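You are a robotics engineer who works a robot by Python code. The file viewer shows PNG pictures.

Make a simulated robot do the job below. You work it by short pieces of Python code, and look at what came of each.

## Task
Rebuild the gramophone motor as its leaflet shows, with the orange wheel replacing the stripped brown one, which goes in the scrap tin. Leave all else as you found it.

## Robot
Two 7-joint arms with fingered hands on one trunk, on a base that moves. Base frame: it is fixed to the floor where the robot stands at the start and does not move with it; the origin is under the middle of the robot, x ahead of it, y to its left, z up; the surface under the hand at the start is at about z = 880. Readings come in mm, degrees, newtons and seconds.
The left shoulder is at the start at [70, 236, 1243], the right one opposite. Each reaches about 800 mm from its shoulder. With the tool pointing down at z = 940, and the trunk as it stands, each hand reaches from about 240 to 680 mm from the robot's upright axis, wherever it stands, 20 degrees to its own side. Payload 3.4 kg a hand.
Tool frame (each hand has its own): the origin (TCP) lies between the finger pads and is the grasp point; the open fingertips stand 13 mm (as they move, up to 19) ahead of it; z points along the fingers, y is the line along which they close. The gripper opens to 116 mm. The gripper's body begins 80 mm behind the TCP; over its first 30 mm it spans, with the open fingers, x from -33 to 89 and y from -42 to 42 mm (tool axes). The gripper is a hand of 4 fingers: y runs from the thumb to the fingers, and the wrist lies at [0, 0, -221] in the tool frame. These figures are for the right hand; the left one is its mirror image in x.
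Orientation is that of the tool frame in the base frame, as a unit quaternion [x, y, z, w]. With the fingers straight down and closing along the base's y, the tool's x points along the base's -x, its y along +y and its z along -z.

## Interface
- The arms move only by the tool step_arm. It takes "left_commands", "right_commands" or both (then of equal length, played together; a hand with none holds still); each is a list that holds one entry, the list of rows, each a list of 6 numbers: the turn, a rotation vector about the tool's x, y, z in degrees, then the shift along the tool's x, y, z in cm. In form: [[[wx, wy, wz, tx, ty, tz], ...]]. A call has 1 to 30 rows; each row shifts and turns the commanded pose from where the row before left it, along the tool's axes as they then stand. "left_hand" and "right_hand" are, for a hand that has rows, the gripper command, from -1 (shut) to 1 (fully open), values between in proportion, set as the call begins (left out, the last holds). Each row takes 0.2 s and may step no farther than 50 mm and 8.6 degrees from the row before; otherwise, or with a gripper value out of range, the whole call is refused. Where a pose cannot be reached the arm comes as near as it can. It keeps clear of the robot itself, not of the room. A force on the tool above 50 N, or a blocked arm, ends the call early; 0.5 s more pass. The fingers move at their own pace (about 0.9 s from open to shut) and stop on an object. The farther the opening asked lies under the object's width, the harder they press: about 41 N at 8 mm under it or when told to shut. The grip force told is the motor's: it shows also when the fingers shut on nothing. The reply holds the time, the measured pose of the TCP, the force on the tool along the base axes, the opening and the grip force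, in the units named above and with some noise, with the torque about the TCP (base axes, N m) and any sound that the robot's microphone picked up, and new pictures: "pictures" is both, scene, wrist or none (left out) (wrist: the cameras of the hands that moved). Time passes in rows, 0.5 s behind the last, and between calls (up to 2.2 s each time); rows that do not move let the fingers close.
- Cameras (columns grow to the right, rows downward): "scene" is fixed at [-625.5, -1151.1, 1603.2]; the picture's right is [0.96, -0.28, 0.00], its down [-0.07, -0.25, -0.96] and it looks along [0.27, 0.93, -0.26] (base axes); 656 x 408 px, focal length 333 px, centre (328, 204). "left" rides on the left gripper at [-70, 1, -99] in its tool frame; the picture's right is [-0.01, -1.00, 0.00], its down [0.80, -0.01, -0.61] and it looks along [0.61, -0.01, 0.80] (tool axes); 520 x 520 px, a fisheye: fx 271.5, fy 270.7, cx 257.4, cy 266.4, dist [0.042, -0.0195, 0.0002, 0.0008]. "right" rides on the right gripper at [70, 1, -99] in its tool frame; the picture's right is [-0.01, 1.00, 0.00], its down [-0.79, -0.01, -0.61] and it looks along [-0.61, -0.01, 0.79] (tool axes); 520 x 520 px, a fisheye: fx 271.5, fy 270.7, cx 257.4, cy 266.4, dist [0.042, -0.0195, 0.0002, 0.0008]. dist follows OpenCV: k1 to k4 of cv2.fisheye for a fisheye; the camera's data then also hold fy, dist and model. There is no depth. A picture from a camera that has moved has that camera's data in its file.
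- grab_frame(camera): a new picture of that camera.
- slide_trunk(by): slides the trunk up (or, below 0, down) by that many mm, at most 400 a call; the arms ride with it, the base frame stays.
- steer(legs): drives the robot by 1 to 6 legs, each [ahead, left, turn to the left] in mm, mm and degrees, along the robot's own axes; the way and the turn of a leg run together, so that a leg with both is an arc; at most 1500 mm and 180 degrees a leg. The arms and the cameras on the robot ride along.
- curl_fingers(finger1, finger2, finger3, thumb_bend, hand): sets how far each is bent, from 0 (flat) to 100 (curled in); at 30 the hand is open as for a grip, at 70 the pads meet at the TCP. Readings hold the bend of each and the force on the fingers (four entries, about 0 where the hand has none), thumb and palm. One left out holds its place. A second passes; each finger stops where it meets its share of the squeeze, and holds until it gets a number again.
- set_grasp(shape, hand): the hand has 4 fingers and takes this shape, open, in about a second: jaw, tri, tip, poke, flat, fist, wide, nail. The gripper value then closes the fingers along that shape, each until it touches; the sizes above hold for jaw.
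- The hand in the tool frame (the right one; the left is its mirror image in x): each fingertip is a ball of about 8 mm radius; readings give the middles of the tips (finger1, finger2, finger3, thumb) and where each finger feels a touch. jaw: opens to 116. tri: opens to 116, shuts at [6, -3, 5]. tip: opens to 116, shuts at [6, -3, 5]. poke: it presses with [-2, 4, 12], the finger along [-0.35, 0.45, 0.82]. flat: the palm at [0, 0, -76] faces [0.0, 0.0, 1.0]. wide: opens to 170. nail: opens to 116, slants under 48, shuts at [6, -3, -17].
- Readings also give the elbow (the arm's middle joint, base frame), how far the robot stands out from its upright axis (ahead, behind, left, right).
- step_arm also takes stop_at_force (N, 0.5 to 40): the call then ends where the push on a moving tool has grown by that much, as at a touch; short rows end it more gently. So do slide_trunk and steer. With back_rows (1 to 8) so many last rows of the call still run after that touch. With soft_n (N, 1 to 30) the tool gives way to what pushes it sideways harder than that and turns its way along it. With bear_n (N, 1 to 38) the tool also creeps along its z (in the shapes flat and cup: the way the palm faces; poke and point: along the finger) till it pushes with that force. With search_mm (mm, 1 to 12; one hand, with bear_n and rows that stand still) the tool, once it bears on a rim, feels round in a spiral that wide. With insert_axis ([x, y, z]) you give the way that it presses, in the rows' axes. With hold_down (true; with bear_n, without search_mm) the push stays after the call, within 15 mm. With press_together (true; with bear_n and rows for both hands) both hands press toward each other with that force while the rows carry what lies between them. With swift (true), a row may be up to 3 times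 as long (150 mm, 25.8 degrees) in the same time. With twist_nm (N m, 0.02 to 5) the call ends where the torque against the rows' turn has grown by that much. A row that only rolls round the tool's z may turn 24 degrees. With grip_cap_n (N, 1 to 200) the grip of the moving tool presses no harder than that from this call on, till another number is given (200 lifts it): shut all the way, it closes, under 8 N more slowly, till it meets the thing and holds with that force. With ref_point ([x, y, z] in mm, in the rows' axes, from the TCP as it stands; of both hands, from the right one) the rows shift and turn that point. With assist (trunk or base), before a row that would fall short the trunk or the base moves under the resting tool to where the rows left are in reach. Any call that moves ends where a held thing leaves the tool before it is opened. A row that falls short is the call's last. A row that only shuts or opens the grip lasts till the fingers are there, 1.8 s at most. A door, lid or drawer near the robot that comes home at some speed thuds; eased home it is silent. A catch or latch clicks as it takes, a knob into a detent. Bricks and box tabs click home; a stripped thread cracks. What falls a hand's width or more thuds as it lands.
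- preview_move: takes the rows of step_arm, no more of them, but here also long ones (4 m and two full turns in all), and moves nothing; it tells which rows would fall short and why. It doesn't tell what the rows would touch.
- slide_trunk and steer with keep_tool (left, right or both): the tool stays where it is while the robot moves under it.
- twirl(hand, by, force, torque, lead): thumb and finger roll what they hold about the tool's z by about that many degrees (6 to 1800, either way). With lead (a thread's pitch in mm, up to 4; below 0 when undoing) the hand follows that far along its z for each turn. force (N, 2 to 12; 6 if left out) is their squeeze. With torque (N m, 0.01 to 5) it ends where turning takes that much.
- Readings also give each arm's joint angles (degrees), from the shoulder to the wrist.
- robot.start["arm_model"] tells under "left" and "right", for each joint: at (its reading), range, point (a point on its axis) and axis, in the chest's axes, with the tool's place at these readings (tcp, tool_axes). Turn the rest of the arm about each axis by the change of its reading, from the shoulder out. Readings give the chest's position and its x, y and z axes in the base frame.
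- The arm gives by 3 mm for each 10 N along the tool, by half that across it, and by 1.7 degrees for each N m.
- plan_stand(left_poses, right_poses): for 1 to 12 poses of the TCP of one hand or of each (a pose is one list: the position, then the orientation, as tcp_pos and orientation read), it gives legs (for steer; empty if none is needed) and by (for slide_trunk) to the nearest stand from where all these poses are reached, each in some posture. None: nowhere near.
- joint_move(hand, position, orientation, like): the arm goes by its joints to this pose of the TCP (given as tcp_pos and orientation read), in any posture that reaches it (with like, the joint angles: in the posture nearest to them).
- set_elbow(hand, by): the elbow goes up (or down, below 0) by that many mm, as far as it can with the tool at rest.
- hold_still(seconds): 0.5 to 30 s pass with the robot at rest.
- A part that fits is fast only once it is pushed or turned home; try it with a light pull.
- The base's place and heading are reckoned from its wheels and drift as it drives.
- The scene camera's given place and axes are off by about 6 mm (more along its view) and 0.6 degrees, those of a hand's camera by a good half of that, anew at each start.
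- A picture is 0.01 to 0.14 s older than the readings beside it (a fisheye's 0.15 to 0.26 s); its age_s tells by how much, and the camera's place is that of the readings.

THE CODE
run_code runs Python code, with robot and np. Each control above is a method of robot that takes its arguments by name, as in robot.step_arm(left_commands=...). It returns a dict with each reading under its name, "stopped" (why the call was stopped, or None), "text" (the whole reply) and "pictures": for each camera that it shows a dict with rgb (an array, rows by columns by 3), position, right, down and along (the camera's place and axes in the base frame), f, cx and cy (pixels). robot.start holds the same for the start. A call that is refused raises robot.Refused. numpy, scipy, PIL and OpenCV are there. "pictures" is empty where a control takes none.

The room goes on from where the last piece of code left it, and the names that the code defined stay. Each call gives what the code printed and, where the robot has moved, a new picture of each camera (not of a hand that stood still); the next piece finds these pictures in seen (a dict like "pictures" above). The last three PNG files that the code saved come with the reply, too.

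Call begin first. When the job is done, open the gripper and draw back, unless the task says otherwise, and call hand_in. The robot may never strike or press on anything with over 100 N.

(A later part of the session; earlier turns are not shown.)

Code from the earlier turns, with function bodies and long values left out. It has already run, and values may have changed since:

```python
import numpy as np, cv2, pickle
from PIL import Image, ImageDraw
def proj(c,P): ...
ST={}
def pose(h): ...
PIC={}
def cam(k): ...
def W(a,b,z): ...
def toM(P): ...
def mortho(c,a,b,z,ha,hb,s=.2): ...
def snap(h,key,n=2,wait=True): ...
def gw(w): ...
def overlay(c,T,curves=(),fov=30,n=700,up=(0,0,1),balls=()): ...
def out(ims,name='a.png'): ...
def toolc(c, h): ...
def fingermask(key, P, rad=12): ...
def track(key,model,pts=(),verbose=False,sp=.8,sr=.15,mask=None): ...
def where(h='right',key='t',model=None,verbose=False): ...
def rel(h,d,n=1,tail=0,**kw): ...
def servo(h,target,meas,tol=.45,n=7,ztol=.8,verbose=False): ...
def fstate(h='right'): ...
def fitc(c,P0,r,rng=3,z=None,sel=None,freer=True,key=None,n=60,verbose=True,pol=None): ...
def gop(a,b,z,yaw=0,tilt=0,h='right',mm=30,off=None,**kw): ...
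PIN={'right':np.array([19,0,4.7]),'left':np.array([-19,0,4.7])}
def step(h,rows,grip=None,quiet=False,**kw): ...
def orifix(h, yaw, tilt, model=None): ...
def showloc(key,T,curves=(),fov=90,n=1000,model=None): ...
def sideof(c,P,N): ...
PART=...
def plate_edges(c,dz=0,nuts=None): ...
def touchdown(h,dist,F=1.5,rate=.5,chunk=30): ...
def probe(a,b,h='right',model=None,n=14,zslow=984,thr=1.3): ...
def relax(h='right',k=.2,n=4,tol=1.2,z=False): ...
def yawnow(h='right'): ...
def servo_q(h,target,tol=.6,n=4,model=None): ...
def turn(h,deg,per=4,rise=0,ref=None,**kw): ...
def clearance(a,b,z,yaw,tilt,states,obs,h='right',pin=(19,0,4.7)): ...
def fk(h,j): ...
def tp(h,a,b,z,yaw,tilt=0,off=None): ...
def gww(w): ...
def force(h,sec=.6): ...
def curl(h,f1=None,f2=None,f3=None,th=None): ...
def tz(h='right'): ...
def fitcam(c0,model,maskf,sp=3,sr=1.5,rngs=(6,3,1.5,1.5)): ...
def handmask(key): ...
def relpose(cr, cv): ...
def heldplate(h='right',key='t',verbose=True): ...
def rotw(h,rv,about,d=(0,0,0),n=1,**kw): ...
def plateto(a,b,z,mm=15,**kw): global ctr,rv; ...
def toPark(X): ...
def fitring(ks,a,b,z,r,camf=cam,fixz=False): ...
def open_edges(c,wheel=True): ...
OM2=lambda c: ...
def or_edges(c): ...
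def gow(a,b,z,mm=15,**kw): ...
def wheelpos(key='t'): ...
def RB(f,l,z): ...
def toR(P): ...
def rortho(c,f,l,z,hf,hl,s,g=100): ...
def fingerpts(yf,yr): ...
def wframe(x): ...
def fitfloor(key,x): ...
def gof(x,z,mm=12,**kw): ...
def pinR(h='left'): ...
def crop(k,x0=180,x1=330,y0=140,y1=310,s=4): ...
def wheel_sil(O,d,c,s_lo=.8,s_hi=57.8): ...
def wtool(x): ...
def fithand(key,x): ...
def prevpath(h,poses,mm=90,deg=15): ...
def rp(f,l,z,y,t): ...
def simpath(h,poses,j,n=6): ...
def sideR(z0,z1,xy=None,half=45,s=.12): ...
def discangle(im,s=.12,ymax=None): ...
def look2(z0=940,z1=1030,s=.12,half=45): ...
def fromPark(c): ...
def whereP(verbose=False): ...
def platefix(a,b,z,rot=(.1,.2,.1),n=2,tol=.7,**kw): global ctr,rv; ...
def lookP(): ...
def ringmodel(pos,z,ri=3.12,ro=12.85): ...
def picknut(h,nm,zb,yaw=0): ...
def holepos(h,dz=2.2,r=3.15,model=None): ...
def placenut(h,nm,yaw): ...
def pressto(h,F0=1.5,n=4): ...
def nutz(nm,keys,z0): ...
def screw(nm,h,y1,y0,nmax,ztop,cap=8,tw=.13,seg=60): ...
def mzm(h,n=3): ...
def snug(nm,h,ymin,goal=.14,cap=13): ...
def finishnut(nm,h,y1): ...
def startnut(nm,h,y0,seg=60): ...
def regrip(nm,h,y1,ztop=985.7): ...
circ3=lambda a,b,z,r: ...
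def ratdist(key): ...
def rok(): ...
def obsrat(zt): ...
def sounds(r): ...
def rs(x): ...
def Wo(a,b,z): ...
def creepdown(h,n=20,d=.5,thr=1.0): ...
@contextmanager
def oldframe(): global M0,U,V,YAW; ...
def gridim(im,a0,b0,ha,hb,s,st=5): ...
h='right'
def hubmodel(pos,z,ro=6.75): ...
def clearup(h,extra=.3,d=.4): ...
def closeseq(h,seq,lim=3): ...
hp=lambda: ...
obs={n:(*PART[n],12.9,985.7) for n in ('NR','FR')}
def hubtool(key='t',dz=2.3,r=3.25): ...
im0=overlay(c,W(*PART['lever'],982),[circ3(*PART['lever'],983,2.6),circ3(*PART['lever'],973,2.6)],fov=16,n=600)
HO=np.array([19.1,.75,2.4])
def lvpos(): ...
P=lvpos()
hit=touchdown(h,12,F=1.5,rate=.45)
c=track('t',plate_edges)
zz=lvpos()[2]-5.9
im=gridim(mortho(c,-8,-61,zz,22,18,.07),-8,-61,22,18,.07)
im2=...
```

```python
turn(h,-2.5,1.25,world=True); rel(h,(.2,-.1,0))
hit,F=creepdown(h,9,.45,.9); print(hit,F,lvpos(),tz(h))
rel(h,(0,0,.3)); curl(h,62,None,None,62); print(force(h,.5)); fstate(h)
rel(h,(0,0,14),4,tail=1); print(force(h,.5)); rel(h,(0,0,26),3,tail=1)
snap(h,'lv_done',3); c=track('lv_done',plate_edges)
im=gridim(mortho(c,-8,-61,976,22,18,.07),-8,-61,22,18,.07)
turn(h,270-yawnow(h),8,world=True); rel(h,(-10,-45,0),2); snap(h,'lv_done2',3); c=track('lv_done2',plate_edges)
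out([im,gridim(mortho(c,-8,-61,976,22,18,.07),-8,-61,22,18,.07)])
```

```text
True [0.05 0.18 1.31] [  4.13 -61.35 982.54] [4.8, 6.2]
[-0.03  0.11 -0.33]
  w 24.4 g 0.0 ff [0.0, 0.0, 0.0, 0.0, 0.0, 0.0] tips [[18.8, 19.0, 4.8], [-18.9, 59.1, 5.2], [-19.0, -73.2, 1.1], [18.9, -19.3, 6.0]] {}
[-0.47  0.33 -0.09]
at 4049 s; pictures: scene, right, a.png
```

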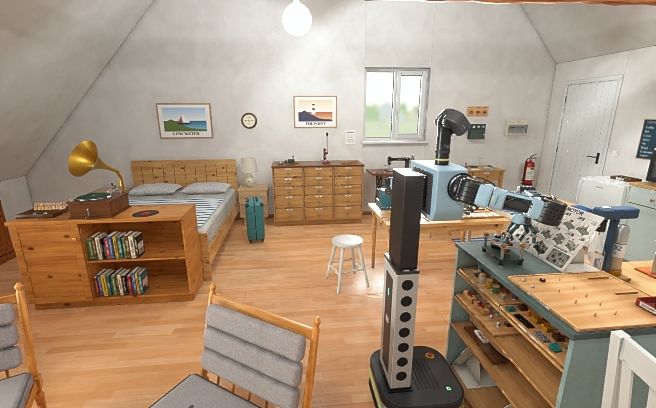

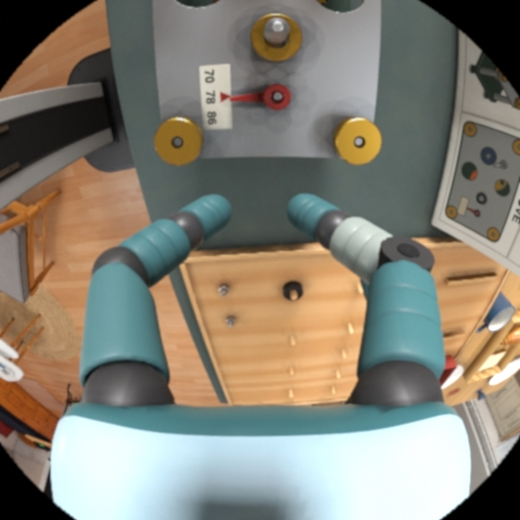

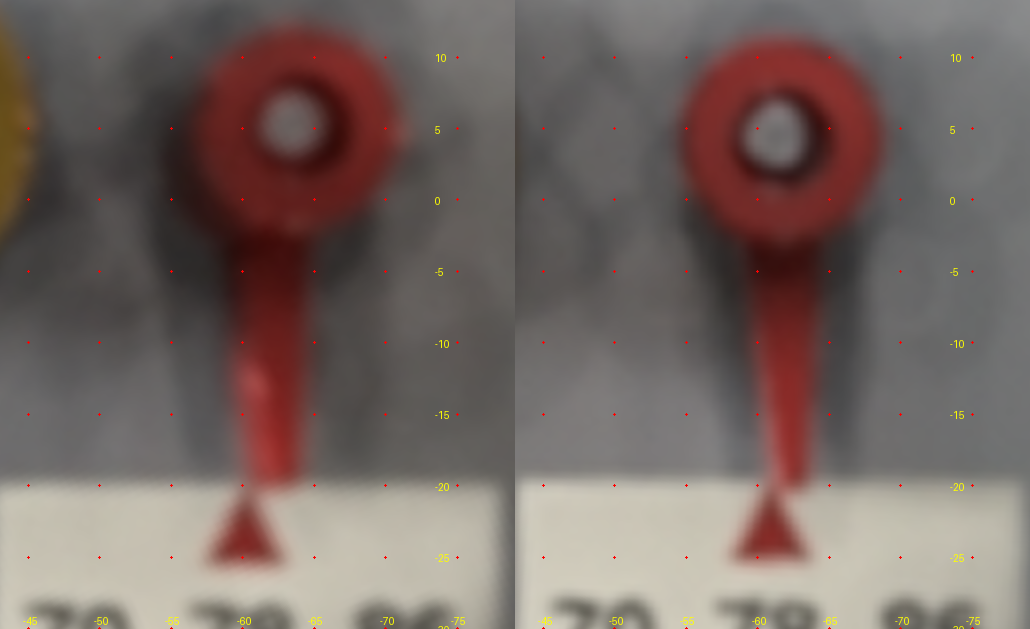

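```python
print('before',fitring(['lv_done','lv_done2'],4.2,-61.5,984,3.3,camf=lambda k:PIC[k]['loc']))
gop(*PART['lever'],1025,300,0,h=h,mm=15); curl(h,70,None,None,70); curl(h,70.5,None,None,70.5); fstate(h)
yv=toM(pose(h)[0]+pose(h)[1].apply([0,1,0]))-toM(pose(h)[0]); ty=ST['right_fingertips'][0][1]
tgt=np.array([4.2,-61.5])-yv[:2]*(ty+2.9-5.0); print(tgt,clearance(*tgt,992,300,0,[(8,66)],obs))
gop(*tgt,1002,300,0,h=h,mm=10); print(servo_q(h,(*tgt,995.5),n=4,tol=.4))
hit,F=creepdown(h,12,.45,1.0); print(hit,F,where(h)[0])
if hit:
    for i in range(10):
        r=rel(h,(0,0,-.6)); F=force(h,.5); print(F,where(h)[0],sounds(r))
        if F[2]>9.5 or np.hypot(F[0],F[1])>3.5: break
rel(h,(0,0,14),4); rel(h,(0,0,20),2); curl(h,58,None,None,58); snap(h,'lv_done',3); c=track('lv_done',plate_edges)
im=gridim(mortho(c,-8,-61,976,22,18,.07),-8,-61,22,18,.07)
turn(h,270-yawnow(h),8,world=True); rel(h,(-5,-45,0),2); snap(h,'lv_done2',3); c=track('lv_done2',plate_edges)
out([im,gridim(mortho(c,-8,-61,976,22,18,.07),-8,-61,22,18,.07)])
print('after',fitring(['lv_done','lv_done2'],4.2,-61.5,984,3.3,camf=lambda k:PIC[k]['loc']))
```

```text
before (array([  3.96, -60.99, 984.28,   1.97]), 0.03, 65)
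  w 1.4 g 0.0 ff [0.0, 0.0, 0.0, 0.0, 0.0, 0.1] tips [[19.0, 7.4, 5.1], [-18.9, 59.1, 5.2], [-19.0, -73.2, 1.1], [18.6, -7.9, 5.0]] {}
[ -0.39 -64.15] (np.float64(9.6), 'bush')
[-0.46  0.08 -0.14]
True [ 0.25 -0.31  0.95] [ -0.09 -63.26 993.54]
[-0.15  0.19  1.48] [ -0.18 -63.43 993.51] []
[ 0.16 -0.17  1.49] [ -0.91 -63.6  993.49] []
[1.02 0.59 4.2 ] [ -1.32 -63.38 992.9 ] []
[0.8  1.06 4.93] [ -0.18 -63.71 993.62] []
[ 1.16 -0.37  8.1 ] [  0.34 -63.25 993.24] []
[1.78 0.34 9.14] [  0.1  -63.49 993.25] []
[ 2.12  0.75 10.69] [  0.36 -63.29 992.62] []
after (array([  4.06, -61.  , 983.95,   1.95]), 0.04, 65)
at 4081 s; pictures: scene, right, a.png
```

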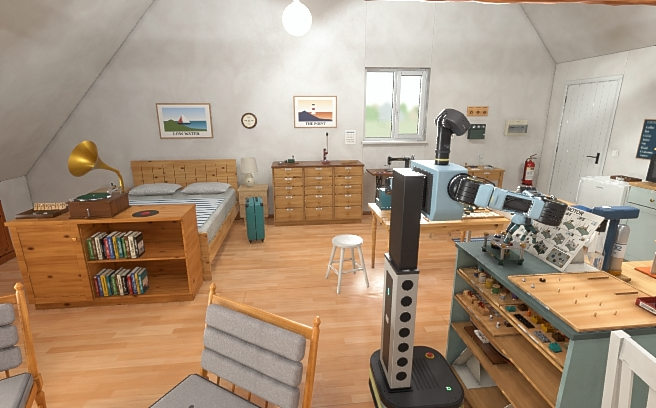

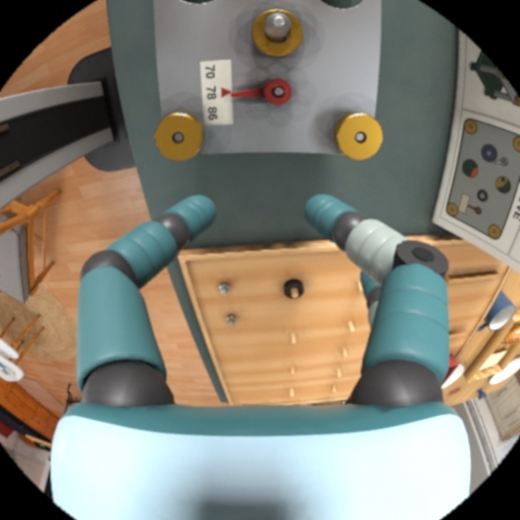

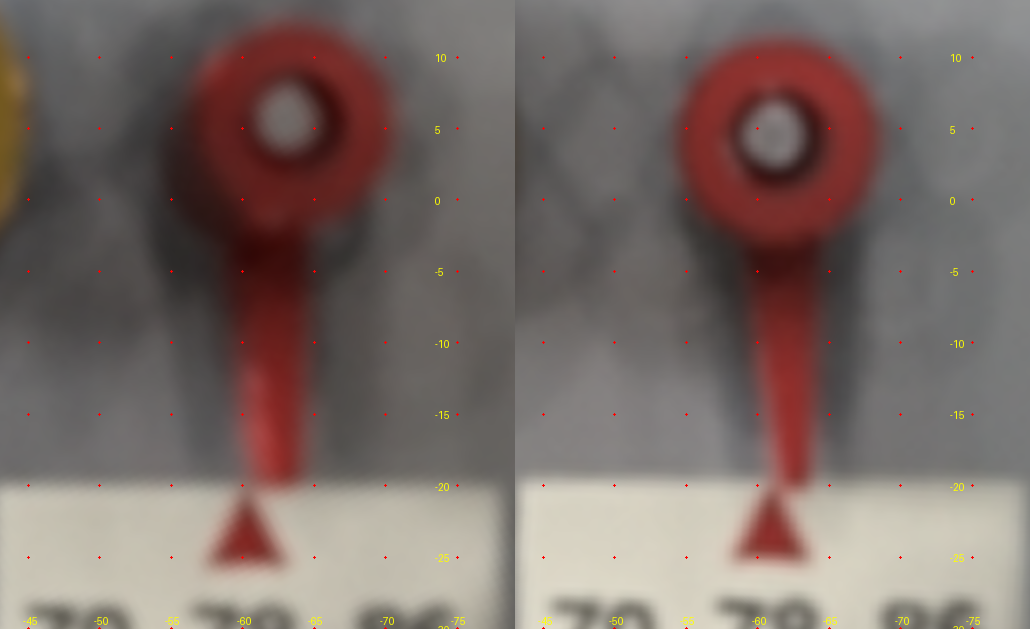

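```python
gop(0,-170,1040,270,0,h=h,mm=25); step(h,[[0]*6]*3,grip=gw(34),quiet=True,grip_cap_n=6)
turn(h,0-yawnow(h),8,world=True); print(ST['right_shape'],ST['right_fingertips'])
CL=(33.4,-270.9); gop(*CL,1000,0,0,h=h); gop(*CL,922,0,0,h=h,mm=15); c=snap(h,'t',2)
Ph,rh=fitc(c,W(*CL,899.8),11.7,rng=5,sel=lambda N,P:sideof(c,P,N)<.03); pos=tuple(toM(Ph)[:2]); M=hubmodel(pos,899.8,rh)
print(servo_q(h,(*pos,903),n=3,tol=.5,model=M),force(h,.5))
P=probe(*pos,h=h,model=M,n=14,zslow=900,thr=1.2); print('touch',P,force(h,.5))
out([showloc('t',W(*pos,899),fov=40,n=700,model=M)])
```

```text
tip [[18.6, 24.8, 3.9], [-19.0, 24.6, 4.5], [-19.2, -24.9, 5.0], [18.6, -25.1, 4.3]]
fitc [  32.2  -271.66  899.8 ] r 11.79 n 34 med 0.03
[ 0.17 -0.21 -0.37] [-0.2   0.4  -0.55]
    [  32.05 -271.43  903.37] 0.4
    [  31.56 -271.19  902.26] 1.0
    [  31.71 -272.58  900.43] -0.5
    [  31.44 -271.92  900.21] 0.5
    [  32.87 -271.29  897.95] 0.5
    [  31.5  -270.58  898.03] -0.1
    [  32.46 -272.    897.35] 0.2
    [  32.18 -271.35  897.24] 0.2
    [  32.19 -271.37  897.22] -0.1
    [  33.43 -271.73  896.49] -0.5
    [  32.33 -270.87  897.04] -0.9
    [  32.21 -271.28  896.69] 0.5
    [  32.75 -271.65  896.91] 0.8
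    [  32.73 -271.88  897.36] 1.4
touch [  32.73 -271.88  897.36] [ 0.05 -0.11  1.61]
at 4114 s; pictures: scene, right, a.png
```

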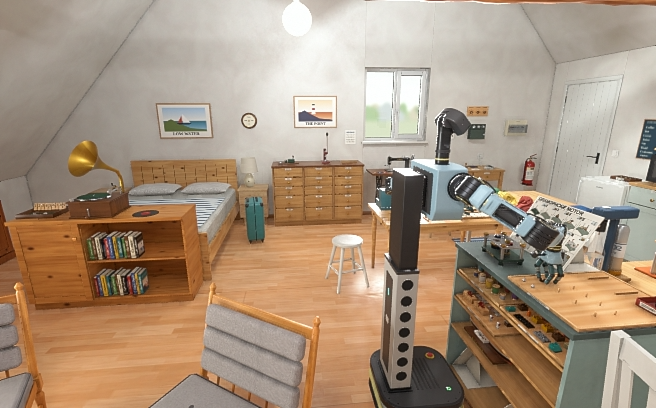

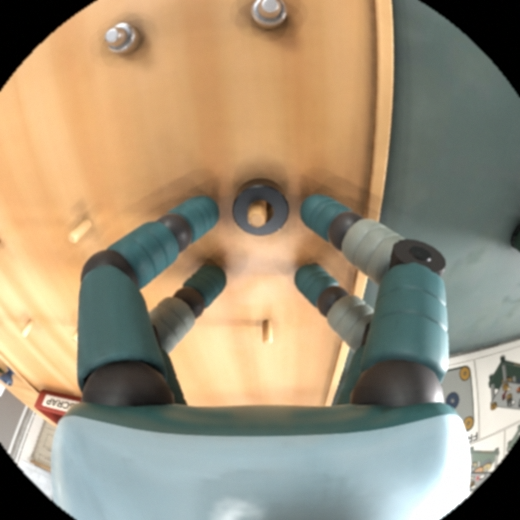

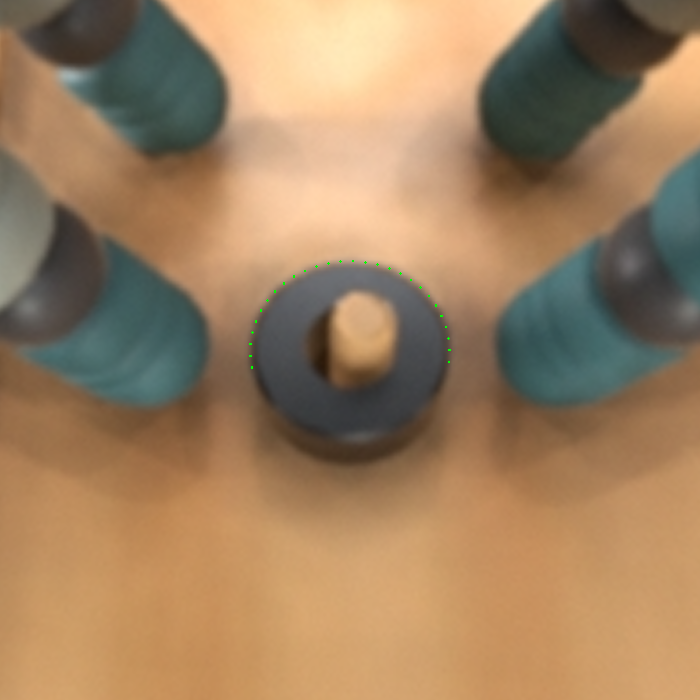

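```python
c=snap(h,'cl_low',4); p,q=toolc(c,h); Pp=toM(p+q.apply(PIN[h])); zb=Pp[2]-8.3; print(Pp)
ims=[]
for H in (8,9.5,11):
    Ph,rh=fitc(c,W(Pp[0]-1,Pp[1],zb+H),11.7,rng=4,sel=lambda N,P:sideof(c,P,N)<.03,verbose=False); m=toM(Ph); print(H,m-Pp,rh)
    v=overlay(c,W(m[0],m[1],zb+5),[circ3(m[0],m[1],zb+H,rh),circ3(m[0],m[1],zb,rh)],fov=19,n=600); ims.append(np.clip(v.astype(float)*1.4,0,255).astype(np.uint8))
out(ims)
with oldframe():
    lo=[]
    for k in PIC:
        if k[:2] in('ra','la','ls') and k[2:].isdigit():
            d=toM(PIC[k]['position'])-[3,-31,995]; lo.append((round(float(np.degrees(np.arctan2(d[2],np.hypot(d[0],d[1]))))),round(float(np.linalg.norm(d))),k,bool(fingermask(k,W(3,-31,995))[0])))
    lo=[x for x in sorted(lo) if x[3]][:3]; print(lo)
    ims=[]
    for x in lo:
        c=cam(x[2]); ims.append(overlay(c,W(3,-31.1,992),[],fov=2*np.degrees(np.arctan(26/x[1])),n=600))
out(ims,'b.png')
```

```text
[  32.06 -270.12  899.36]
8 [ 0.95  0.37 -0.3 ] 12.22665972622959
9.5 [0.24 0.36 1.2 ] 12.053045826464581
11 [-0.47  0.34  2.7 ] 11.87685535081526
Traceback (most recent call last):
  File "code288", line 11, in <module>
    d=toM(PIC[k]['position'])-[3,-31,995]; lo.append((round(float(np.degrees(np.arctan2(d[2],np.hypot(d[0],d[1]))))),round(float(np.linalg.norm(d))),k,bool(fingermask(k,W(3,-31,995))[0])))
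                                                                                                                                                            ~~~~~~~~~~^^^^^^^^^^^^^^^^
  File "code28", line 6, in fingermask
    for t in np.array(k['tips'],float):
                      ~^^^^^^^^
KeyError: 'tips'
at 4114 s; pictures: scene, a.png
```

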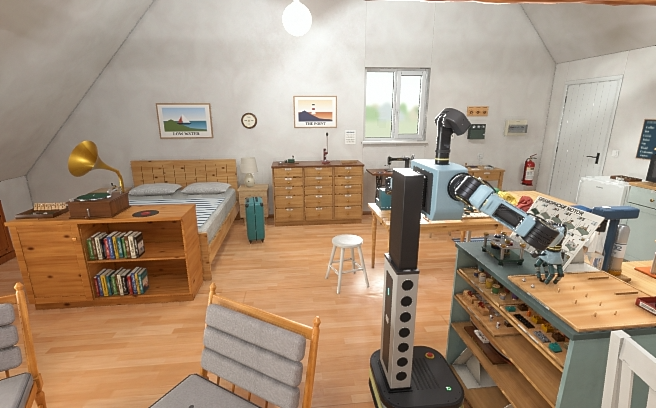

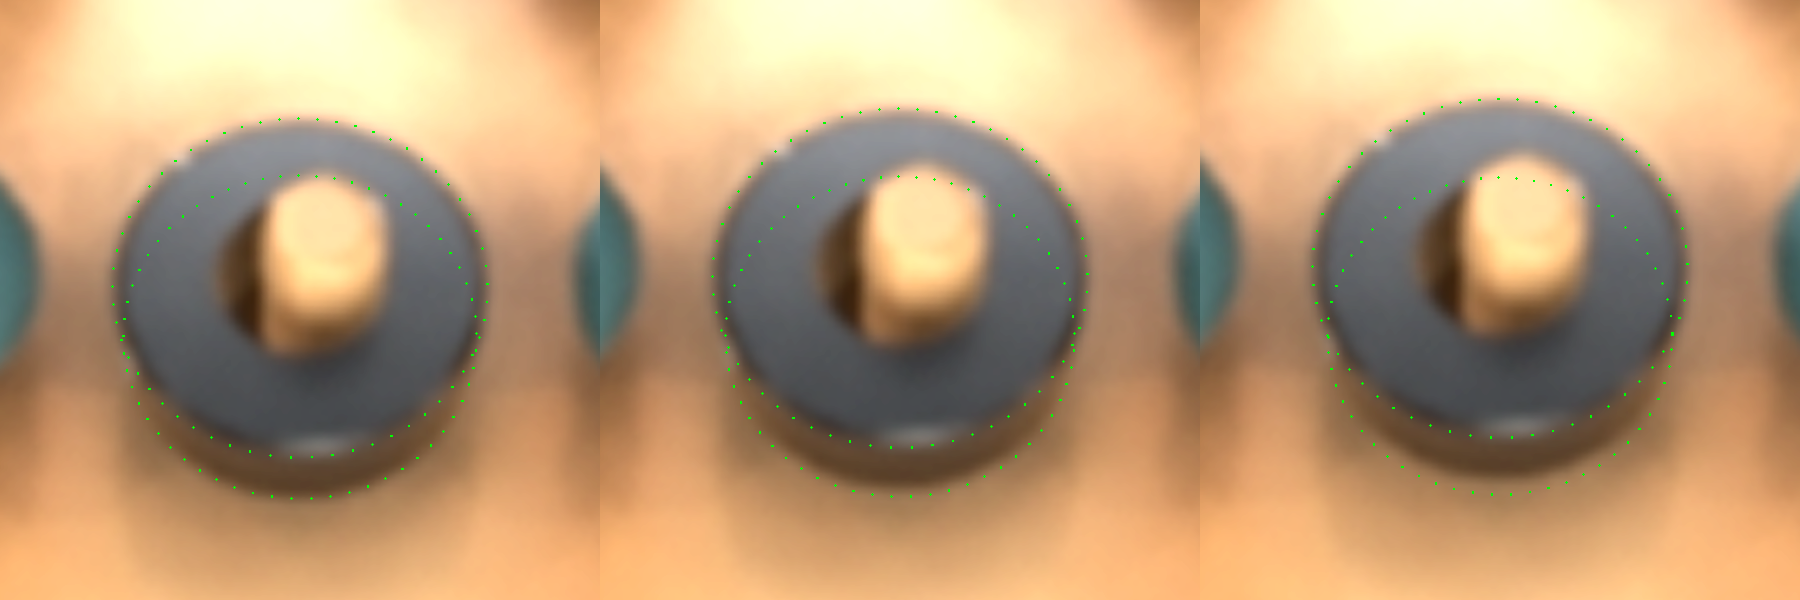

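```python
with oldframe():
    lo=[]
    for k in PIC:
        if k[:2] in('ra','la','ls') and k[2:].isdigit() or k=='m1':
            d=toM(PIC[k]['position'])-[3,-31,995]; uv=proj(PIC[k],W(3,-31,995)); lo.append((round(float(np.degrees(np.arctan2(d[2],np.hypot(d[0],d[1]))))),round(float(np.linalg.norm(d))),k,uv.round().tolist()))
    lo=sorted(lo); print(lo[:10])
    ims=[]
    for x in lo[:6]:
        c=cam(x[2]); dd=toM(c['position'])[:2]-[3,-31.1]; s=np.array([-dd[1],dd[0]])/np.linalg.norm(dd)
        ticks=np.array([W(*(np.array([3,-31.1])+s*sg*r_),z) for sg in(1,-1) for z in np.arange(973,1010,1.) for r_ in ([13.5,14,14.5,15] if int(z)%5==0 else [13.5])])
        ims.append(overlay(c,W(3,-31.1,992),[ticks],fov=2*np.degrees(np.arctan(24/x[1])),n=560))
Image.fromarray(np.vstack([np.hstack(ims[:3]),np.hstack(ims[3:6])])).save('a.png')
```

```text
[(-6, 317, 'ls2', [239.0, 318.0]), (-4, 328, 'ls1', [248.0, 307.0]), (8, 379, 'ls0', [257.0, 252.0]), (36, 219, 'la6', [262.0, 228.0]), (45, 207, 'la1', [214.0, 204.0]), (45, 207, 'ra13', [213.0, 208.0]), (48, 233, 'm1', [222.0, 217.0]), (51, 201, 'ra7', [307.0, 197.0]), (54, 173, 'ra10', [250.0, 165.0]), (55, 184, 'ra12', [222.0, 182.0])]
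at 4114 s; pictures: a.png
```

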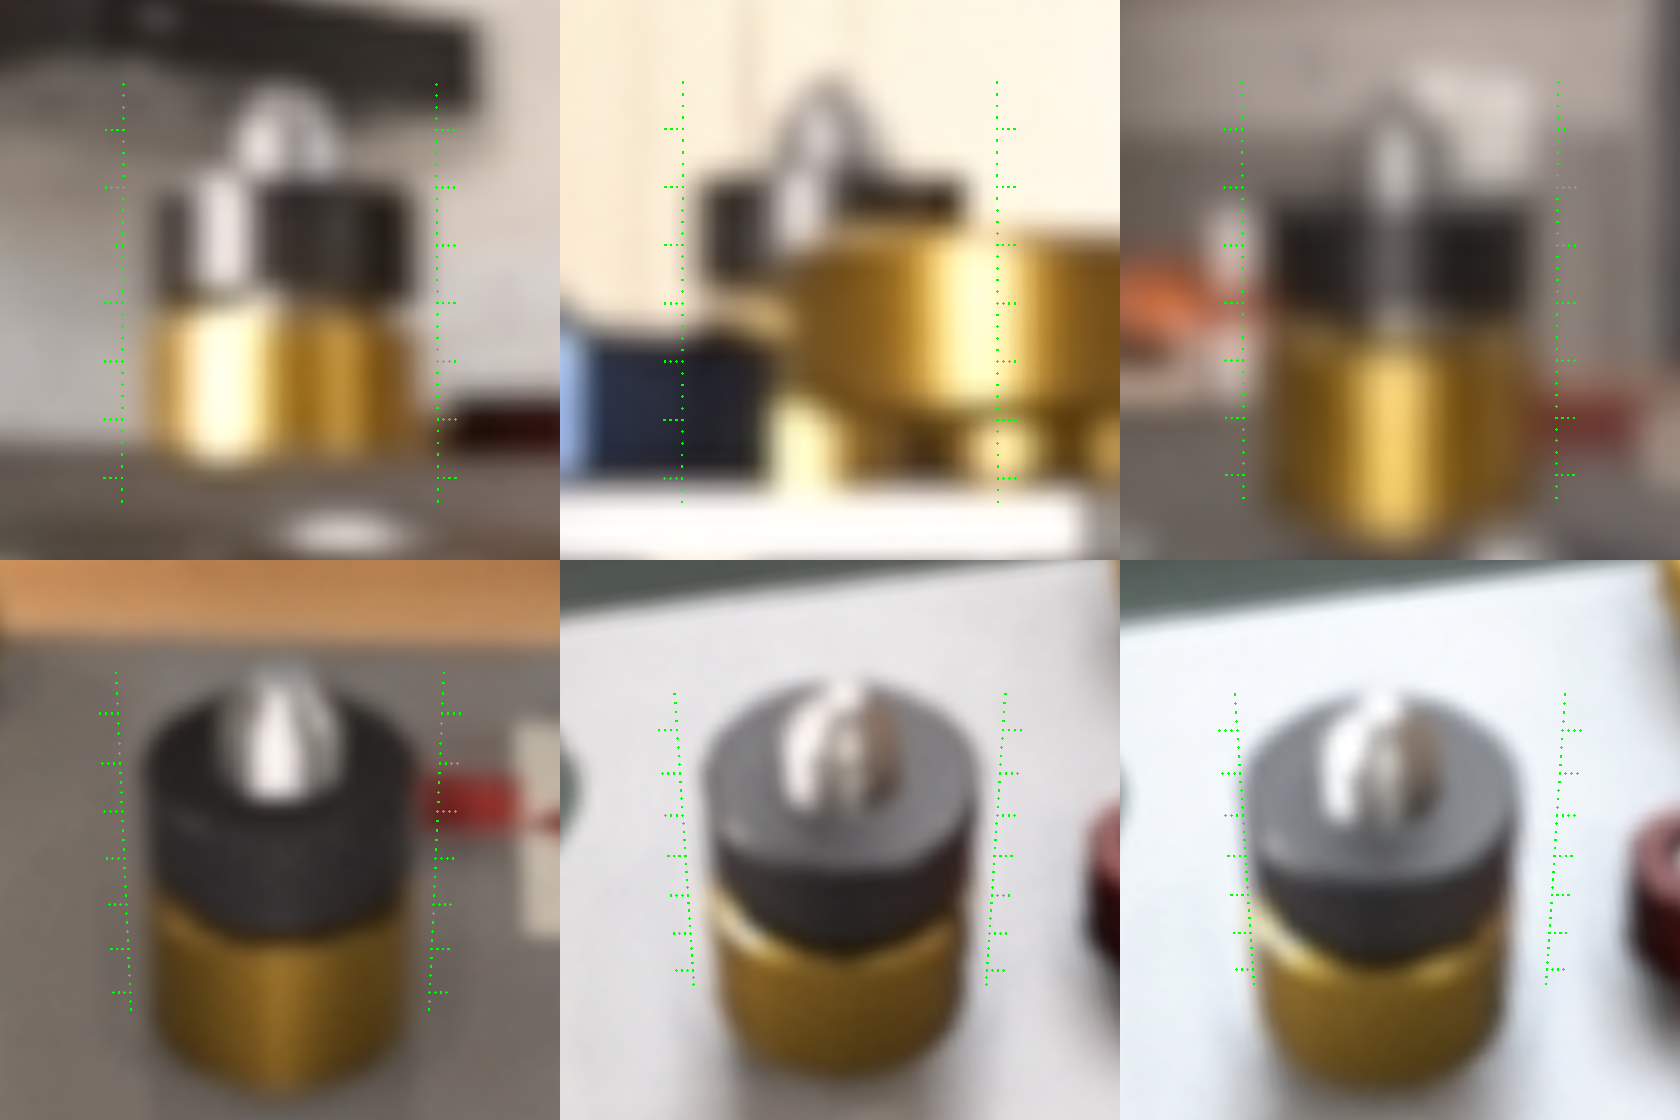

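```python
print(clearup(h,.1,.3))
good=closeseq(h,((26,4),(17,4)),lim=2)
def coltool(key='t',n=2):
    c=snap(h,key,n); p,q=toolc(c,h); Pp=p+q.apply(PIN[h])
    sel=lambda N,P:(sideof(c,P,N)<-.25)
    Ph,rh=fitc(c,Pp+[0,0,1.4],12.0,rng=3,sel=sel,freer=False,verbose=False); return q.inv().apply(Ph-p).round(2)
print(coltool('cl_g'))
if good:
    rel(h,(0,0,3),2)
    for i in range(6):
        F=force(h,3); print(F,tz(h),coltool('cl_h'),ST['right_finger forces'][0],ST['right_grip_width'])
out([cv2.resize(PIC[k]['rgb'][160:260,210:310],None,fx=6,fy=6,interpolation=cv2.INTER_CUBIC) for k in('cl_g','cl_h')])
```

```text
[-0.    0.05  0.2 ]
26 [-0.19 -0.07  0.03]
  w 26.3 g 0.1 ff [0.1, 0.0, 0.0, 0.1, 0.1, 0.0] tips [[19.7, 20.7, 4.7], [-18.6, 21.0, 5.4], [-19.0, -20.2, 4.6], [17.7, -21.0, 4.6]] {}
17 [-0.28 -0.2   0.12]
  w 20.4 g 3.8 ff [2.8, 0.0, 0.0, 0.0, 3.1, 0.1] tips [[18.8, 16.9, 3.4], [-19.1, 10.8, 1.4], [-19.0, -12.5, 3.0], [18.4, -17.8, 3.6]] {'right_touch': [[17.6, 10.4, 3.7], None, None, [18.8, -11.4, 4.3]]}
[18.65 -0.92  3.3 ]
[ 0.02  0.   -0.36] [4.4, 4.2] [18.68 -0.88  3.3 ] 3.1 20.0
[ 0.07  0.14 -0.26] [3.5, 3.0] [18.68 -0.92  3.3 ] 3.0 20.0
[ 0.03 -0.02 -0.11] [3.9, 4.8] [19.07 -1.04  3.3 ] 3.0 18.2
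[ 0.01 -0.24 -0.28] [4.3, 3.0] [18.7  -0.43  3.3 ] 3.3 19.3
[-0.07 -0.29 -0.41] [4.6, 4.4] [18.7  -0.46  3.3 ] 3.4 19.3
[ 0.04 -0.41 -0.24] [4.3, 3.9] [18.69 -0.42  3.3 ] 3.5 19.3
at 4146 s; pictures: scene, right, a.png
```

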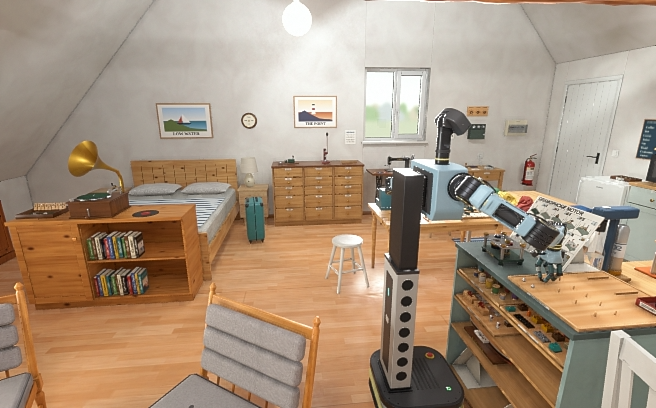

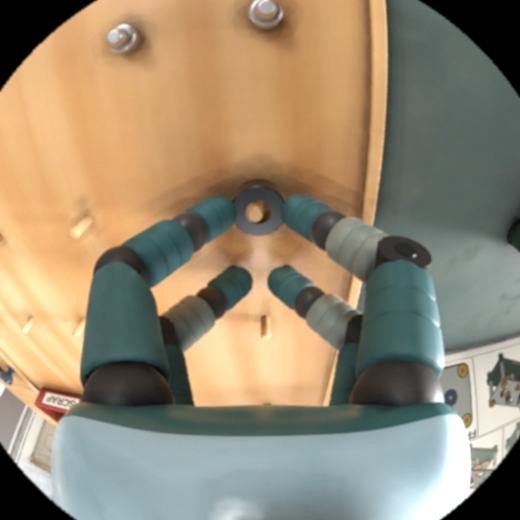

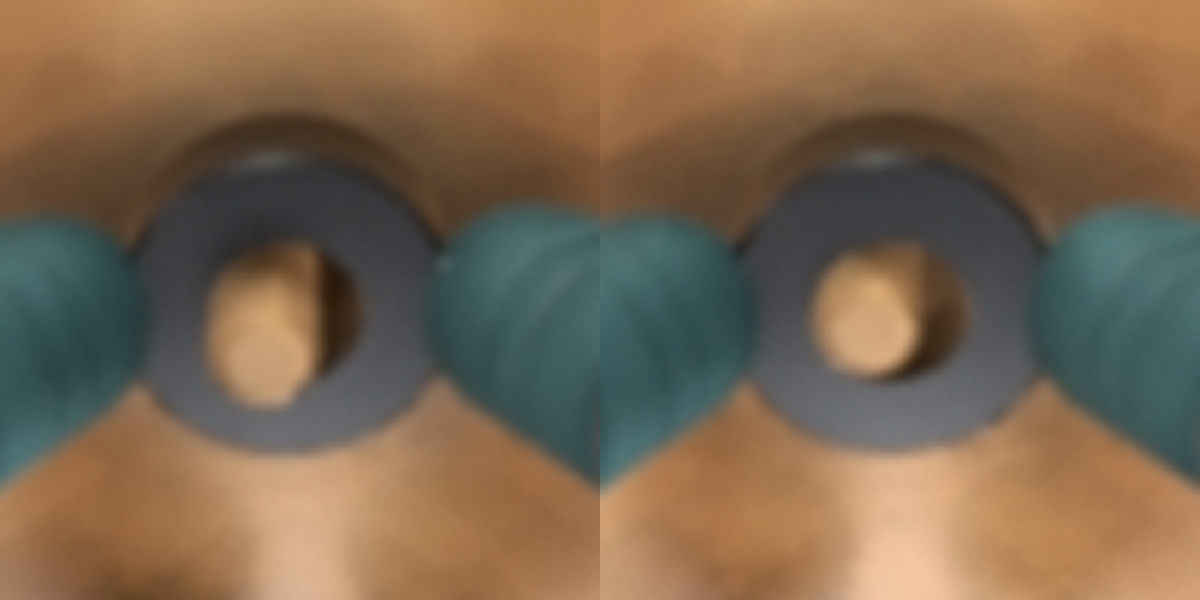

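```python
rel(h,(0,0,18),5); o=coltool(n=1); print(o,tz(h))
assert abs(o[0]-18.7)<.5 and max(tz(h))<5.6
SP=PART['collar']; HC=np.array([18.7,-.45,3.3])
gop(33,-230,960,10,0,h=h,mm=16); gop(20,-160,1030,35,0,h=h,mm=16); gop(*SP,1030,60,0,h=h,mm=16); print(tz(h),coltool(n=1))
def clpos():
    where(h); p,q=toolc(PIC['t']['loc'],h); o=toM(p+q.apply(HC+[0,0,8])); o[2]=toM(p+q.apply(PIN[h]))[2]; return o
servo(h,(*SP,1021),clpos,tol=.6,n=3,ztol=1.5)
hit=touchdown(h,12,F=1.5,rate=.8); print(hit,clpos(),force(h,.5),tz(h))
c=PIC['t']['loc']; out([overlay(c,W(*SP,1005),[],fov=34,n=600)])
```

```text
[18.88 -0.37  3.3 ] [4.1, 5.1]
[4.0, 3.7] [19.1  -0.36  3.3 ]
servo right 3 err [ 0.43 -0.77 -1.04]
False [   2.73  -31.29 1010.1 ] [-0.11  0.03 -0.37] [3.3, 4.3]
at 4162 s; pictures: scene, right, a.png
```

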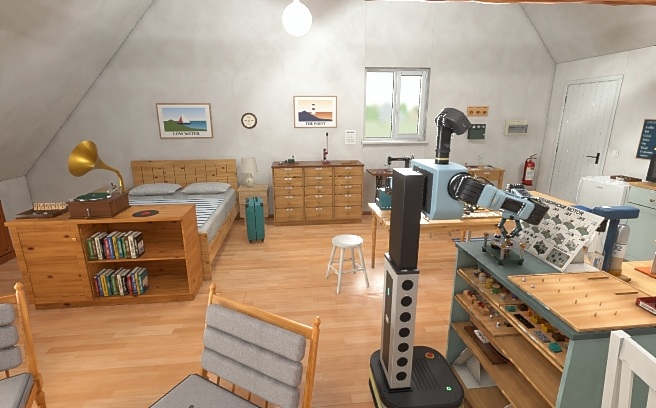

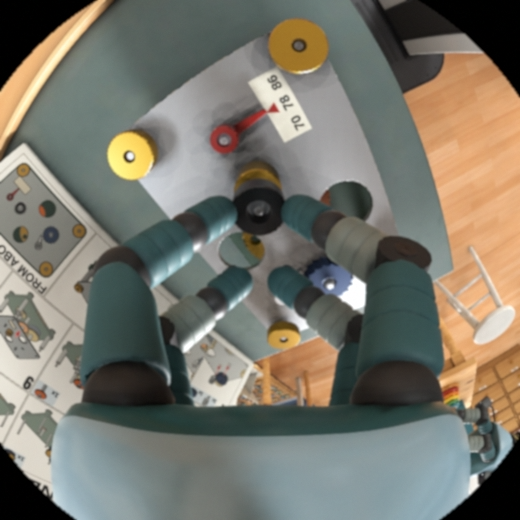

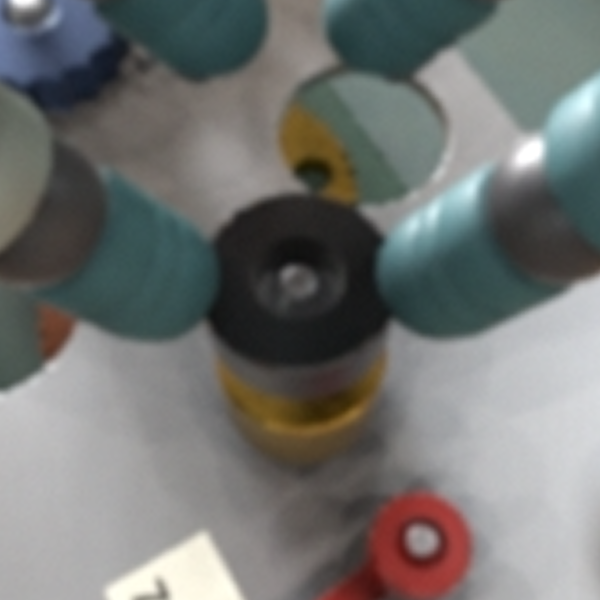

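```python
rel(h,(.2,.15,0))
hit=touchdown(h,13.5,F=1.3,rate=.45); print(hit,clpos(),force(h,.5),tz(h))
step(h,[[0]*6]*2,grip=gw(32),quiet=True,grip_cap_n=6); print(force(h,.5))
def colz():
    snap(h,'cz0',3); c=track('cz0',plate_edges)
    Ph,rh=fitc(c,W(*SP,1000),11.9,rng=4,sel=lambda N,P:sideof(c,P,N)<-.05,verbose=False); return c,toM(Ph),rh
c,m,rh=colz(); print(m,rh)
out([overlay(c,W(*SP,995),[circ3(*SP,999.8,11.9),circ3(*SP,989,11.7)],fov=26,n=700)])
```

```text
False [  4.7  -30.83 998.35] [-0.46  0.19 -0.18] [3.8, 4.1]
  NOTE: heard: snap
[0.26 0.24 0.59]
[   2.8   -30.77 1000.  ] 11.751321310217506
at 4172 s; pictures: scene, right, a.png
```

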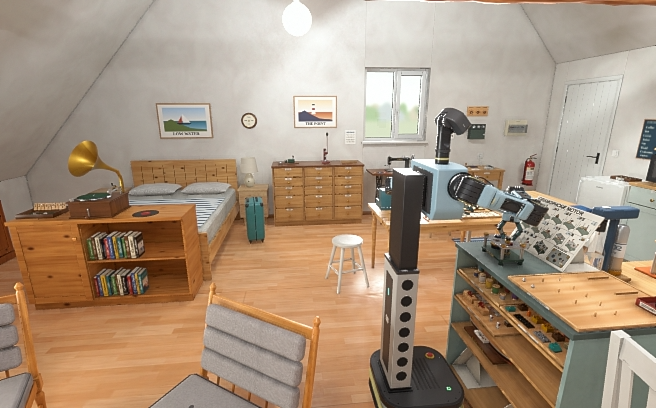

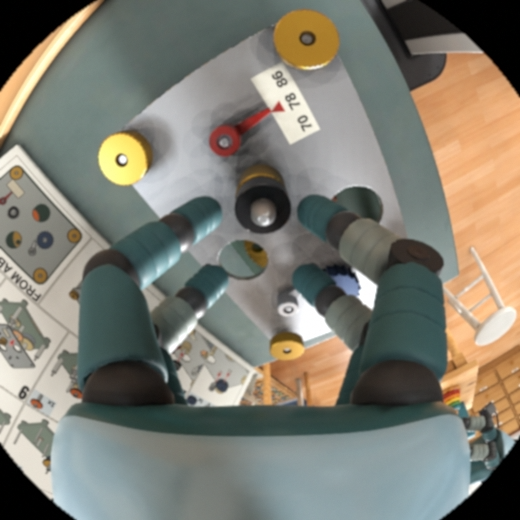

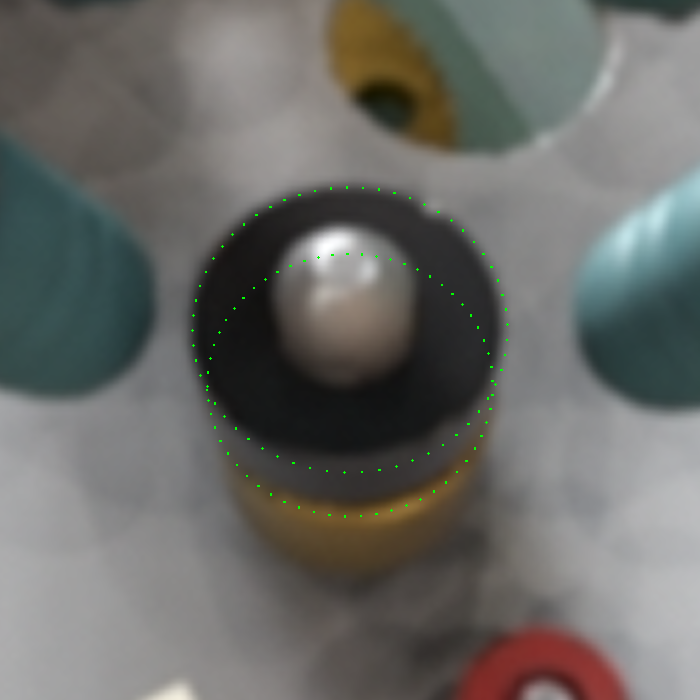

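```python
print(servo_q(h,(*SP,995.3),n=4,tol=.45))
good=closeseq(h,((24,8),(17,12)))
if good:
    print(relax(h))
    for i in range(8):
        r=rel(h,(0,0,-.6)); F=force(h,.5); print(F,where(h)[0],tz(h))
        if F[2]>6.5 or np.hypot(F[0],F[1])>4: break
    print('pull')
    for i in range(16):
        r=rel(h,(0,0,.5 if F[2]<2 else 1.)); F=force(h,.5); print(F,where(h)[0],tz(h))
        if F[2]<-2.3 or np.hypot(F[0],F[1])>4: break
    rel(h,(0,0,-1.0)); print(force(h,.5))
step(h,[[0]*6]*2,grip=gw(32),quiet=True,grip_cap_n=6); print(force(h,.5))
c,m,rh=colz(); print(m,rh); out([overlay(c,W(*SP,995),[circ3(*SP,999.8,11.9),circ3(*SP,989,11.7)],fov=26,n=700)])
rel(h,(0,0,40),4)
```

```text
[-0.31 -0.15  0.44]
24 [-0.15 -0.51  0.2 ]
  w 23.6 g 0.1 ff [0.0, 0.1, 0.0, 0.0, 0.0, 0.1] tips [[18.8, 19.7, 4.2], [-19.2, 21.0, 4.1], [-18.7, -19.9, 4.2], [17.2, -19.9, 4.8]] {}
17 [-0.1  -0.19 -0.24]
  w 17.9 g 5.0 ff [4.9, 0.0, 0.0, 0.1, 4.8, 0.1] tips [[18.9, 18.2, 4.2], [-19.4, 8.8, 1.8], [-18.6, -9.5, 1.7], [18.5, -16.0, 4.9]] {'right_touch': [[17.6, 12.2, 3.6], None, None, [18.8, -10.2, 3.7]]}
[0.13 0.14 0.27]
[ 0.57 -0.3   1.74] [  2.41 -30.7  994.78] [3.6, 5.3]
[ 0.2  -0.23  5.02] [  1.75 -31.36 994.22] []
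[ 0.92 -0.88  8.3 ] [  2.08 -31.12 993.87] []
pull
[-0.21  0.09  3.37] [  2.8  -30.98 994.29] []
[0.24 0.24 0.26] [  2.88 -30.81 994.6 ] []
[0.16 0.29 0.11] [  2.88 -30.78 994.6 ] []
[-0.33 -0.24 -0.17] [  2.83 -30.58 994.9 ] []
[-0.12  0.18 -0.13] [  2.87 -30.6  994.84] []
[-0.04 -0.19  0.  ] [  2.89 -31.41 996.23] [4.4, 4.8]
[-0.15 -0.09 -0.82] [  2.92 -31.97 997.39] [5.0, 5.2]
[-0.02  0.04 -1.18] [  2.89 -31.75 998.56] [4.1, 5.4]
[-0.03  0.07 -1.07] [  2.92 -31.75 998.53] [4.8, 4.9]
[ 0.04 -0.3  -1.11] [  3.   -31.53 999.55] [5.2, 5.1]
[ 0.14  0.07 -0.98] [  3.   -31.54 999.55] [4.5, 4.7]
[ 0.22  0.38 -0.64] [   3.04  -31.33 1000.85] [6.0, 5.7]
[ 0.25 -0.01 -0.44] [   2.97  -32.09 1001.2 ] [5.8, 6.7]
[ 0.14 -0.66 -0.18] [   2.08  -31.88 1001.62] [7.0, 6.0]
[0.62 0.28 0.02] [   2.08  -31.88 1001.61] [6.7, 6.8]
[0.71 0.3  0.37] [   2.1   -31.69 1002.03] [7.3, 7.1]
[ 0.69 -0.1  -0.16]
[-0.12 -0.16  0.4 ]
[   3.04  -30.92 1000.  ] 11.759569626431727
at 4213 s; pictures: scene, right, a.png
```

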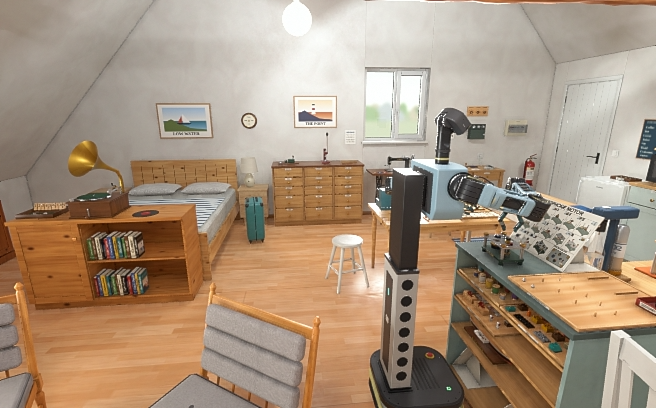

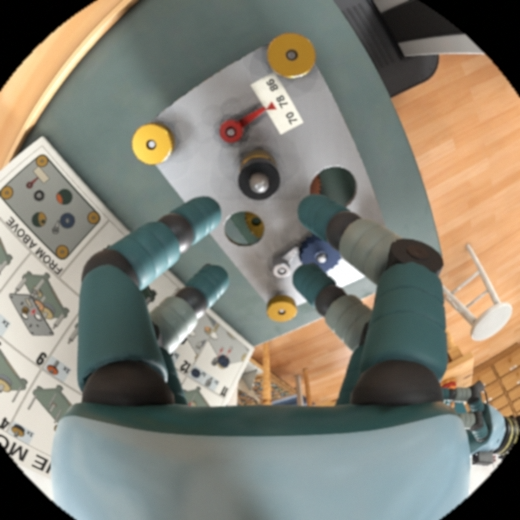

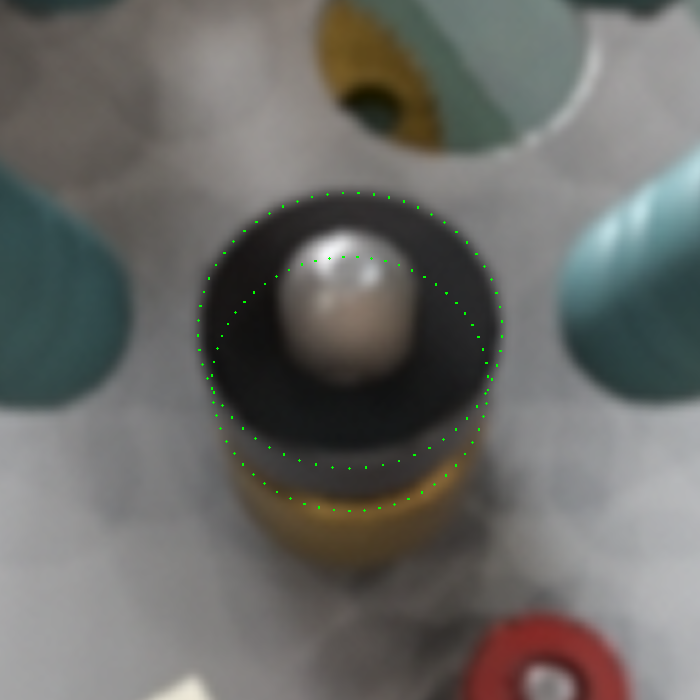

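```python
step(h,[[0]*6]*2,grip=gw(110),quiet=True,grip_cap_n=200) if False else step(h,[[0]*6]*3,grip=gw(105),quiet=True)
gop(10,-20,1062,30,0,h=h,mm=20); ks=[]
for i,(a,b,z,y) in enumerate([(48,0,1062,0),(48,-45,1050,0),(45,40,1050,0)]):
    gop(a,b,z,y,0,h=h,mm=20); snap(h,'fin%d'%i,3); track('fin%d'%i,plate_edges,verbose=True)
im=mortho(PIC['fin0']['loc'],0,0,980,75,112,.2)
with oldframe(): im2=mortho(track('ra8',plate_edges),0,0,980,75,112,.2)
Image.fromarray(np.vstack([im,im2])).save('a.png')
out([gridim(mortho(PIC['fin1']['loc'],-8,-55,976,24,24,.07),-8,-55,24,24,.07),gridim(mortho(PIC['fin2']['loc'],12,44,977.5,24,24,.07),12,44,24,24,.07)],'b.png')
```

```text
track fin0 [-0.18  0.14 -0.08 -0.91 -0.65  0.61] n 236 inl 216 med 0.14
track fin1 [-0.03  0.09  0.03  0.03  1.14  0.75] n 210 inl 201 med 0.17
track fin2 [-0.14 -0.06  0.04 -0.11 -0.02  0.74] n 198 inl 192 med 0.14
at 4222 s; pictures: scene, right, a.png, b.png
```

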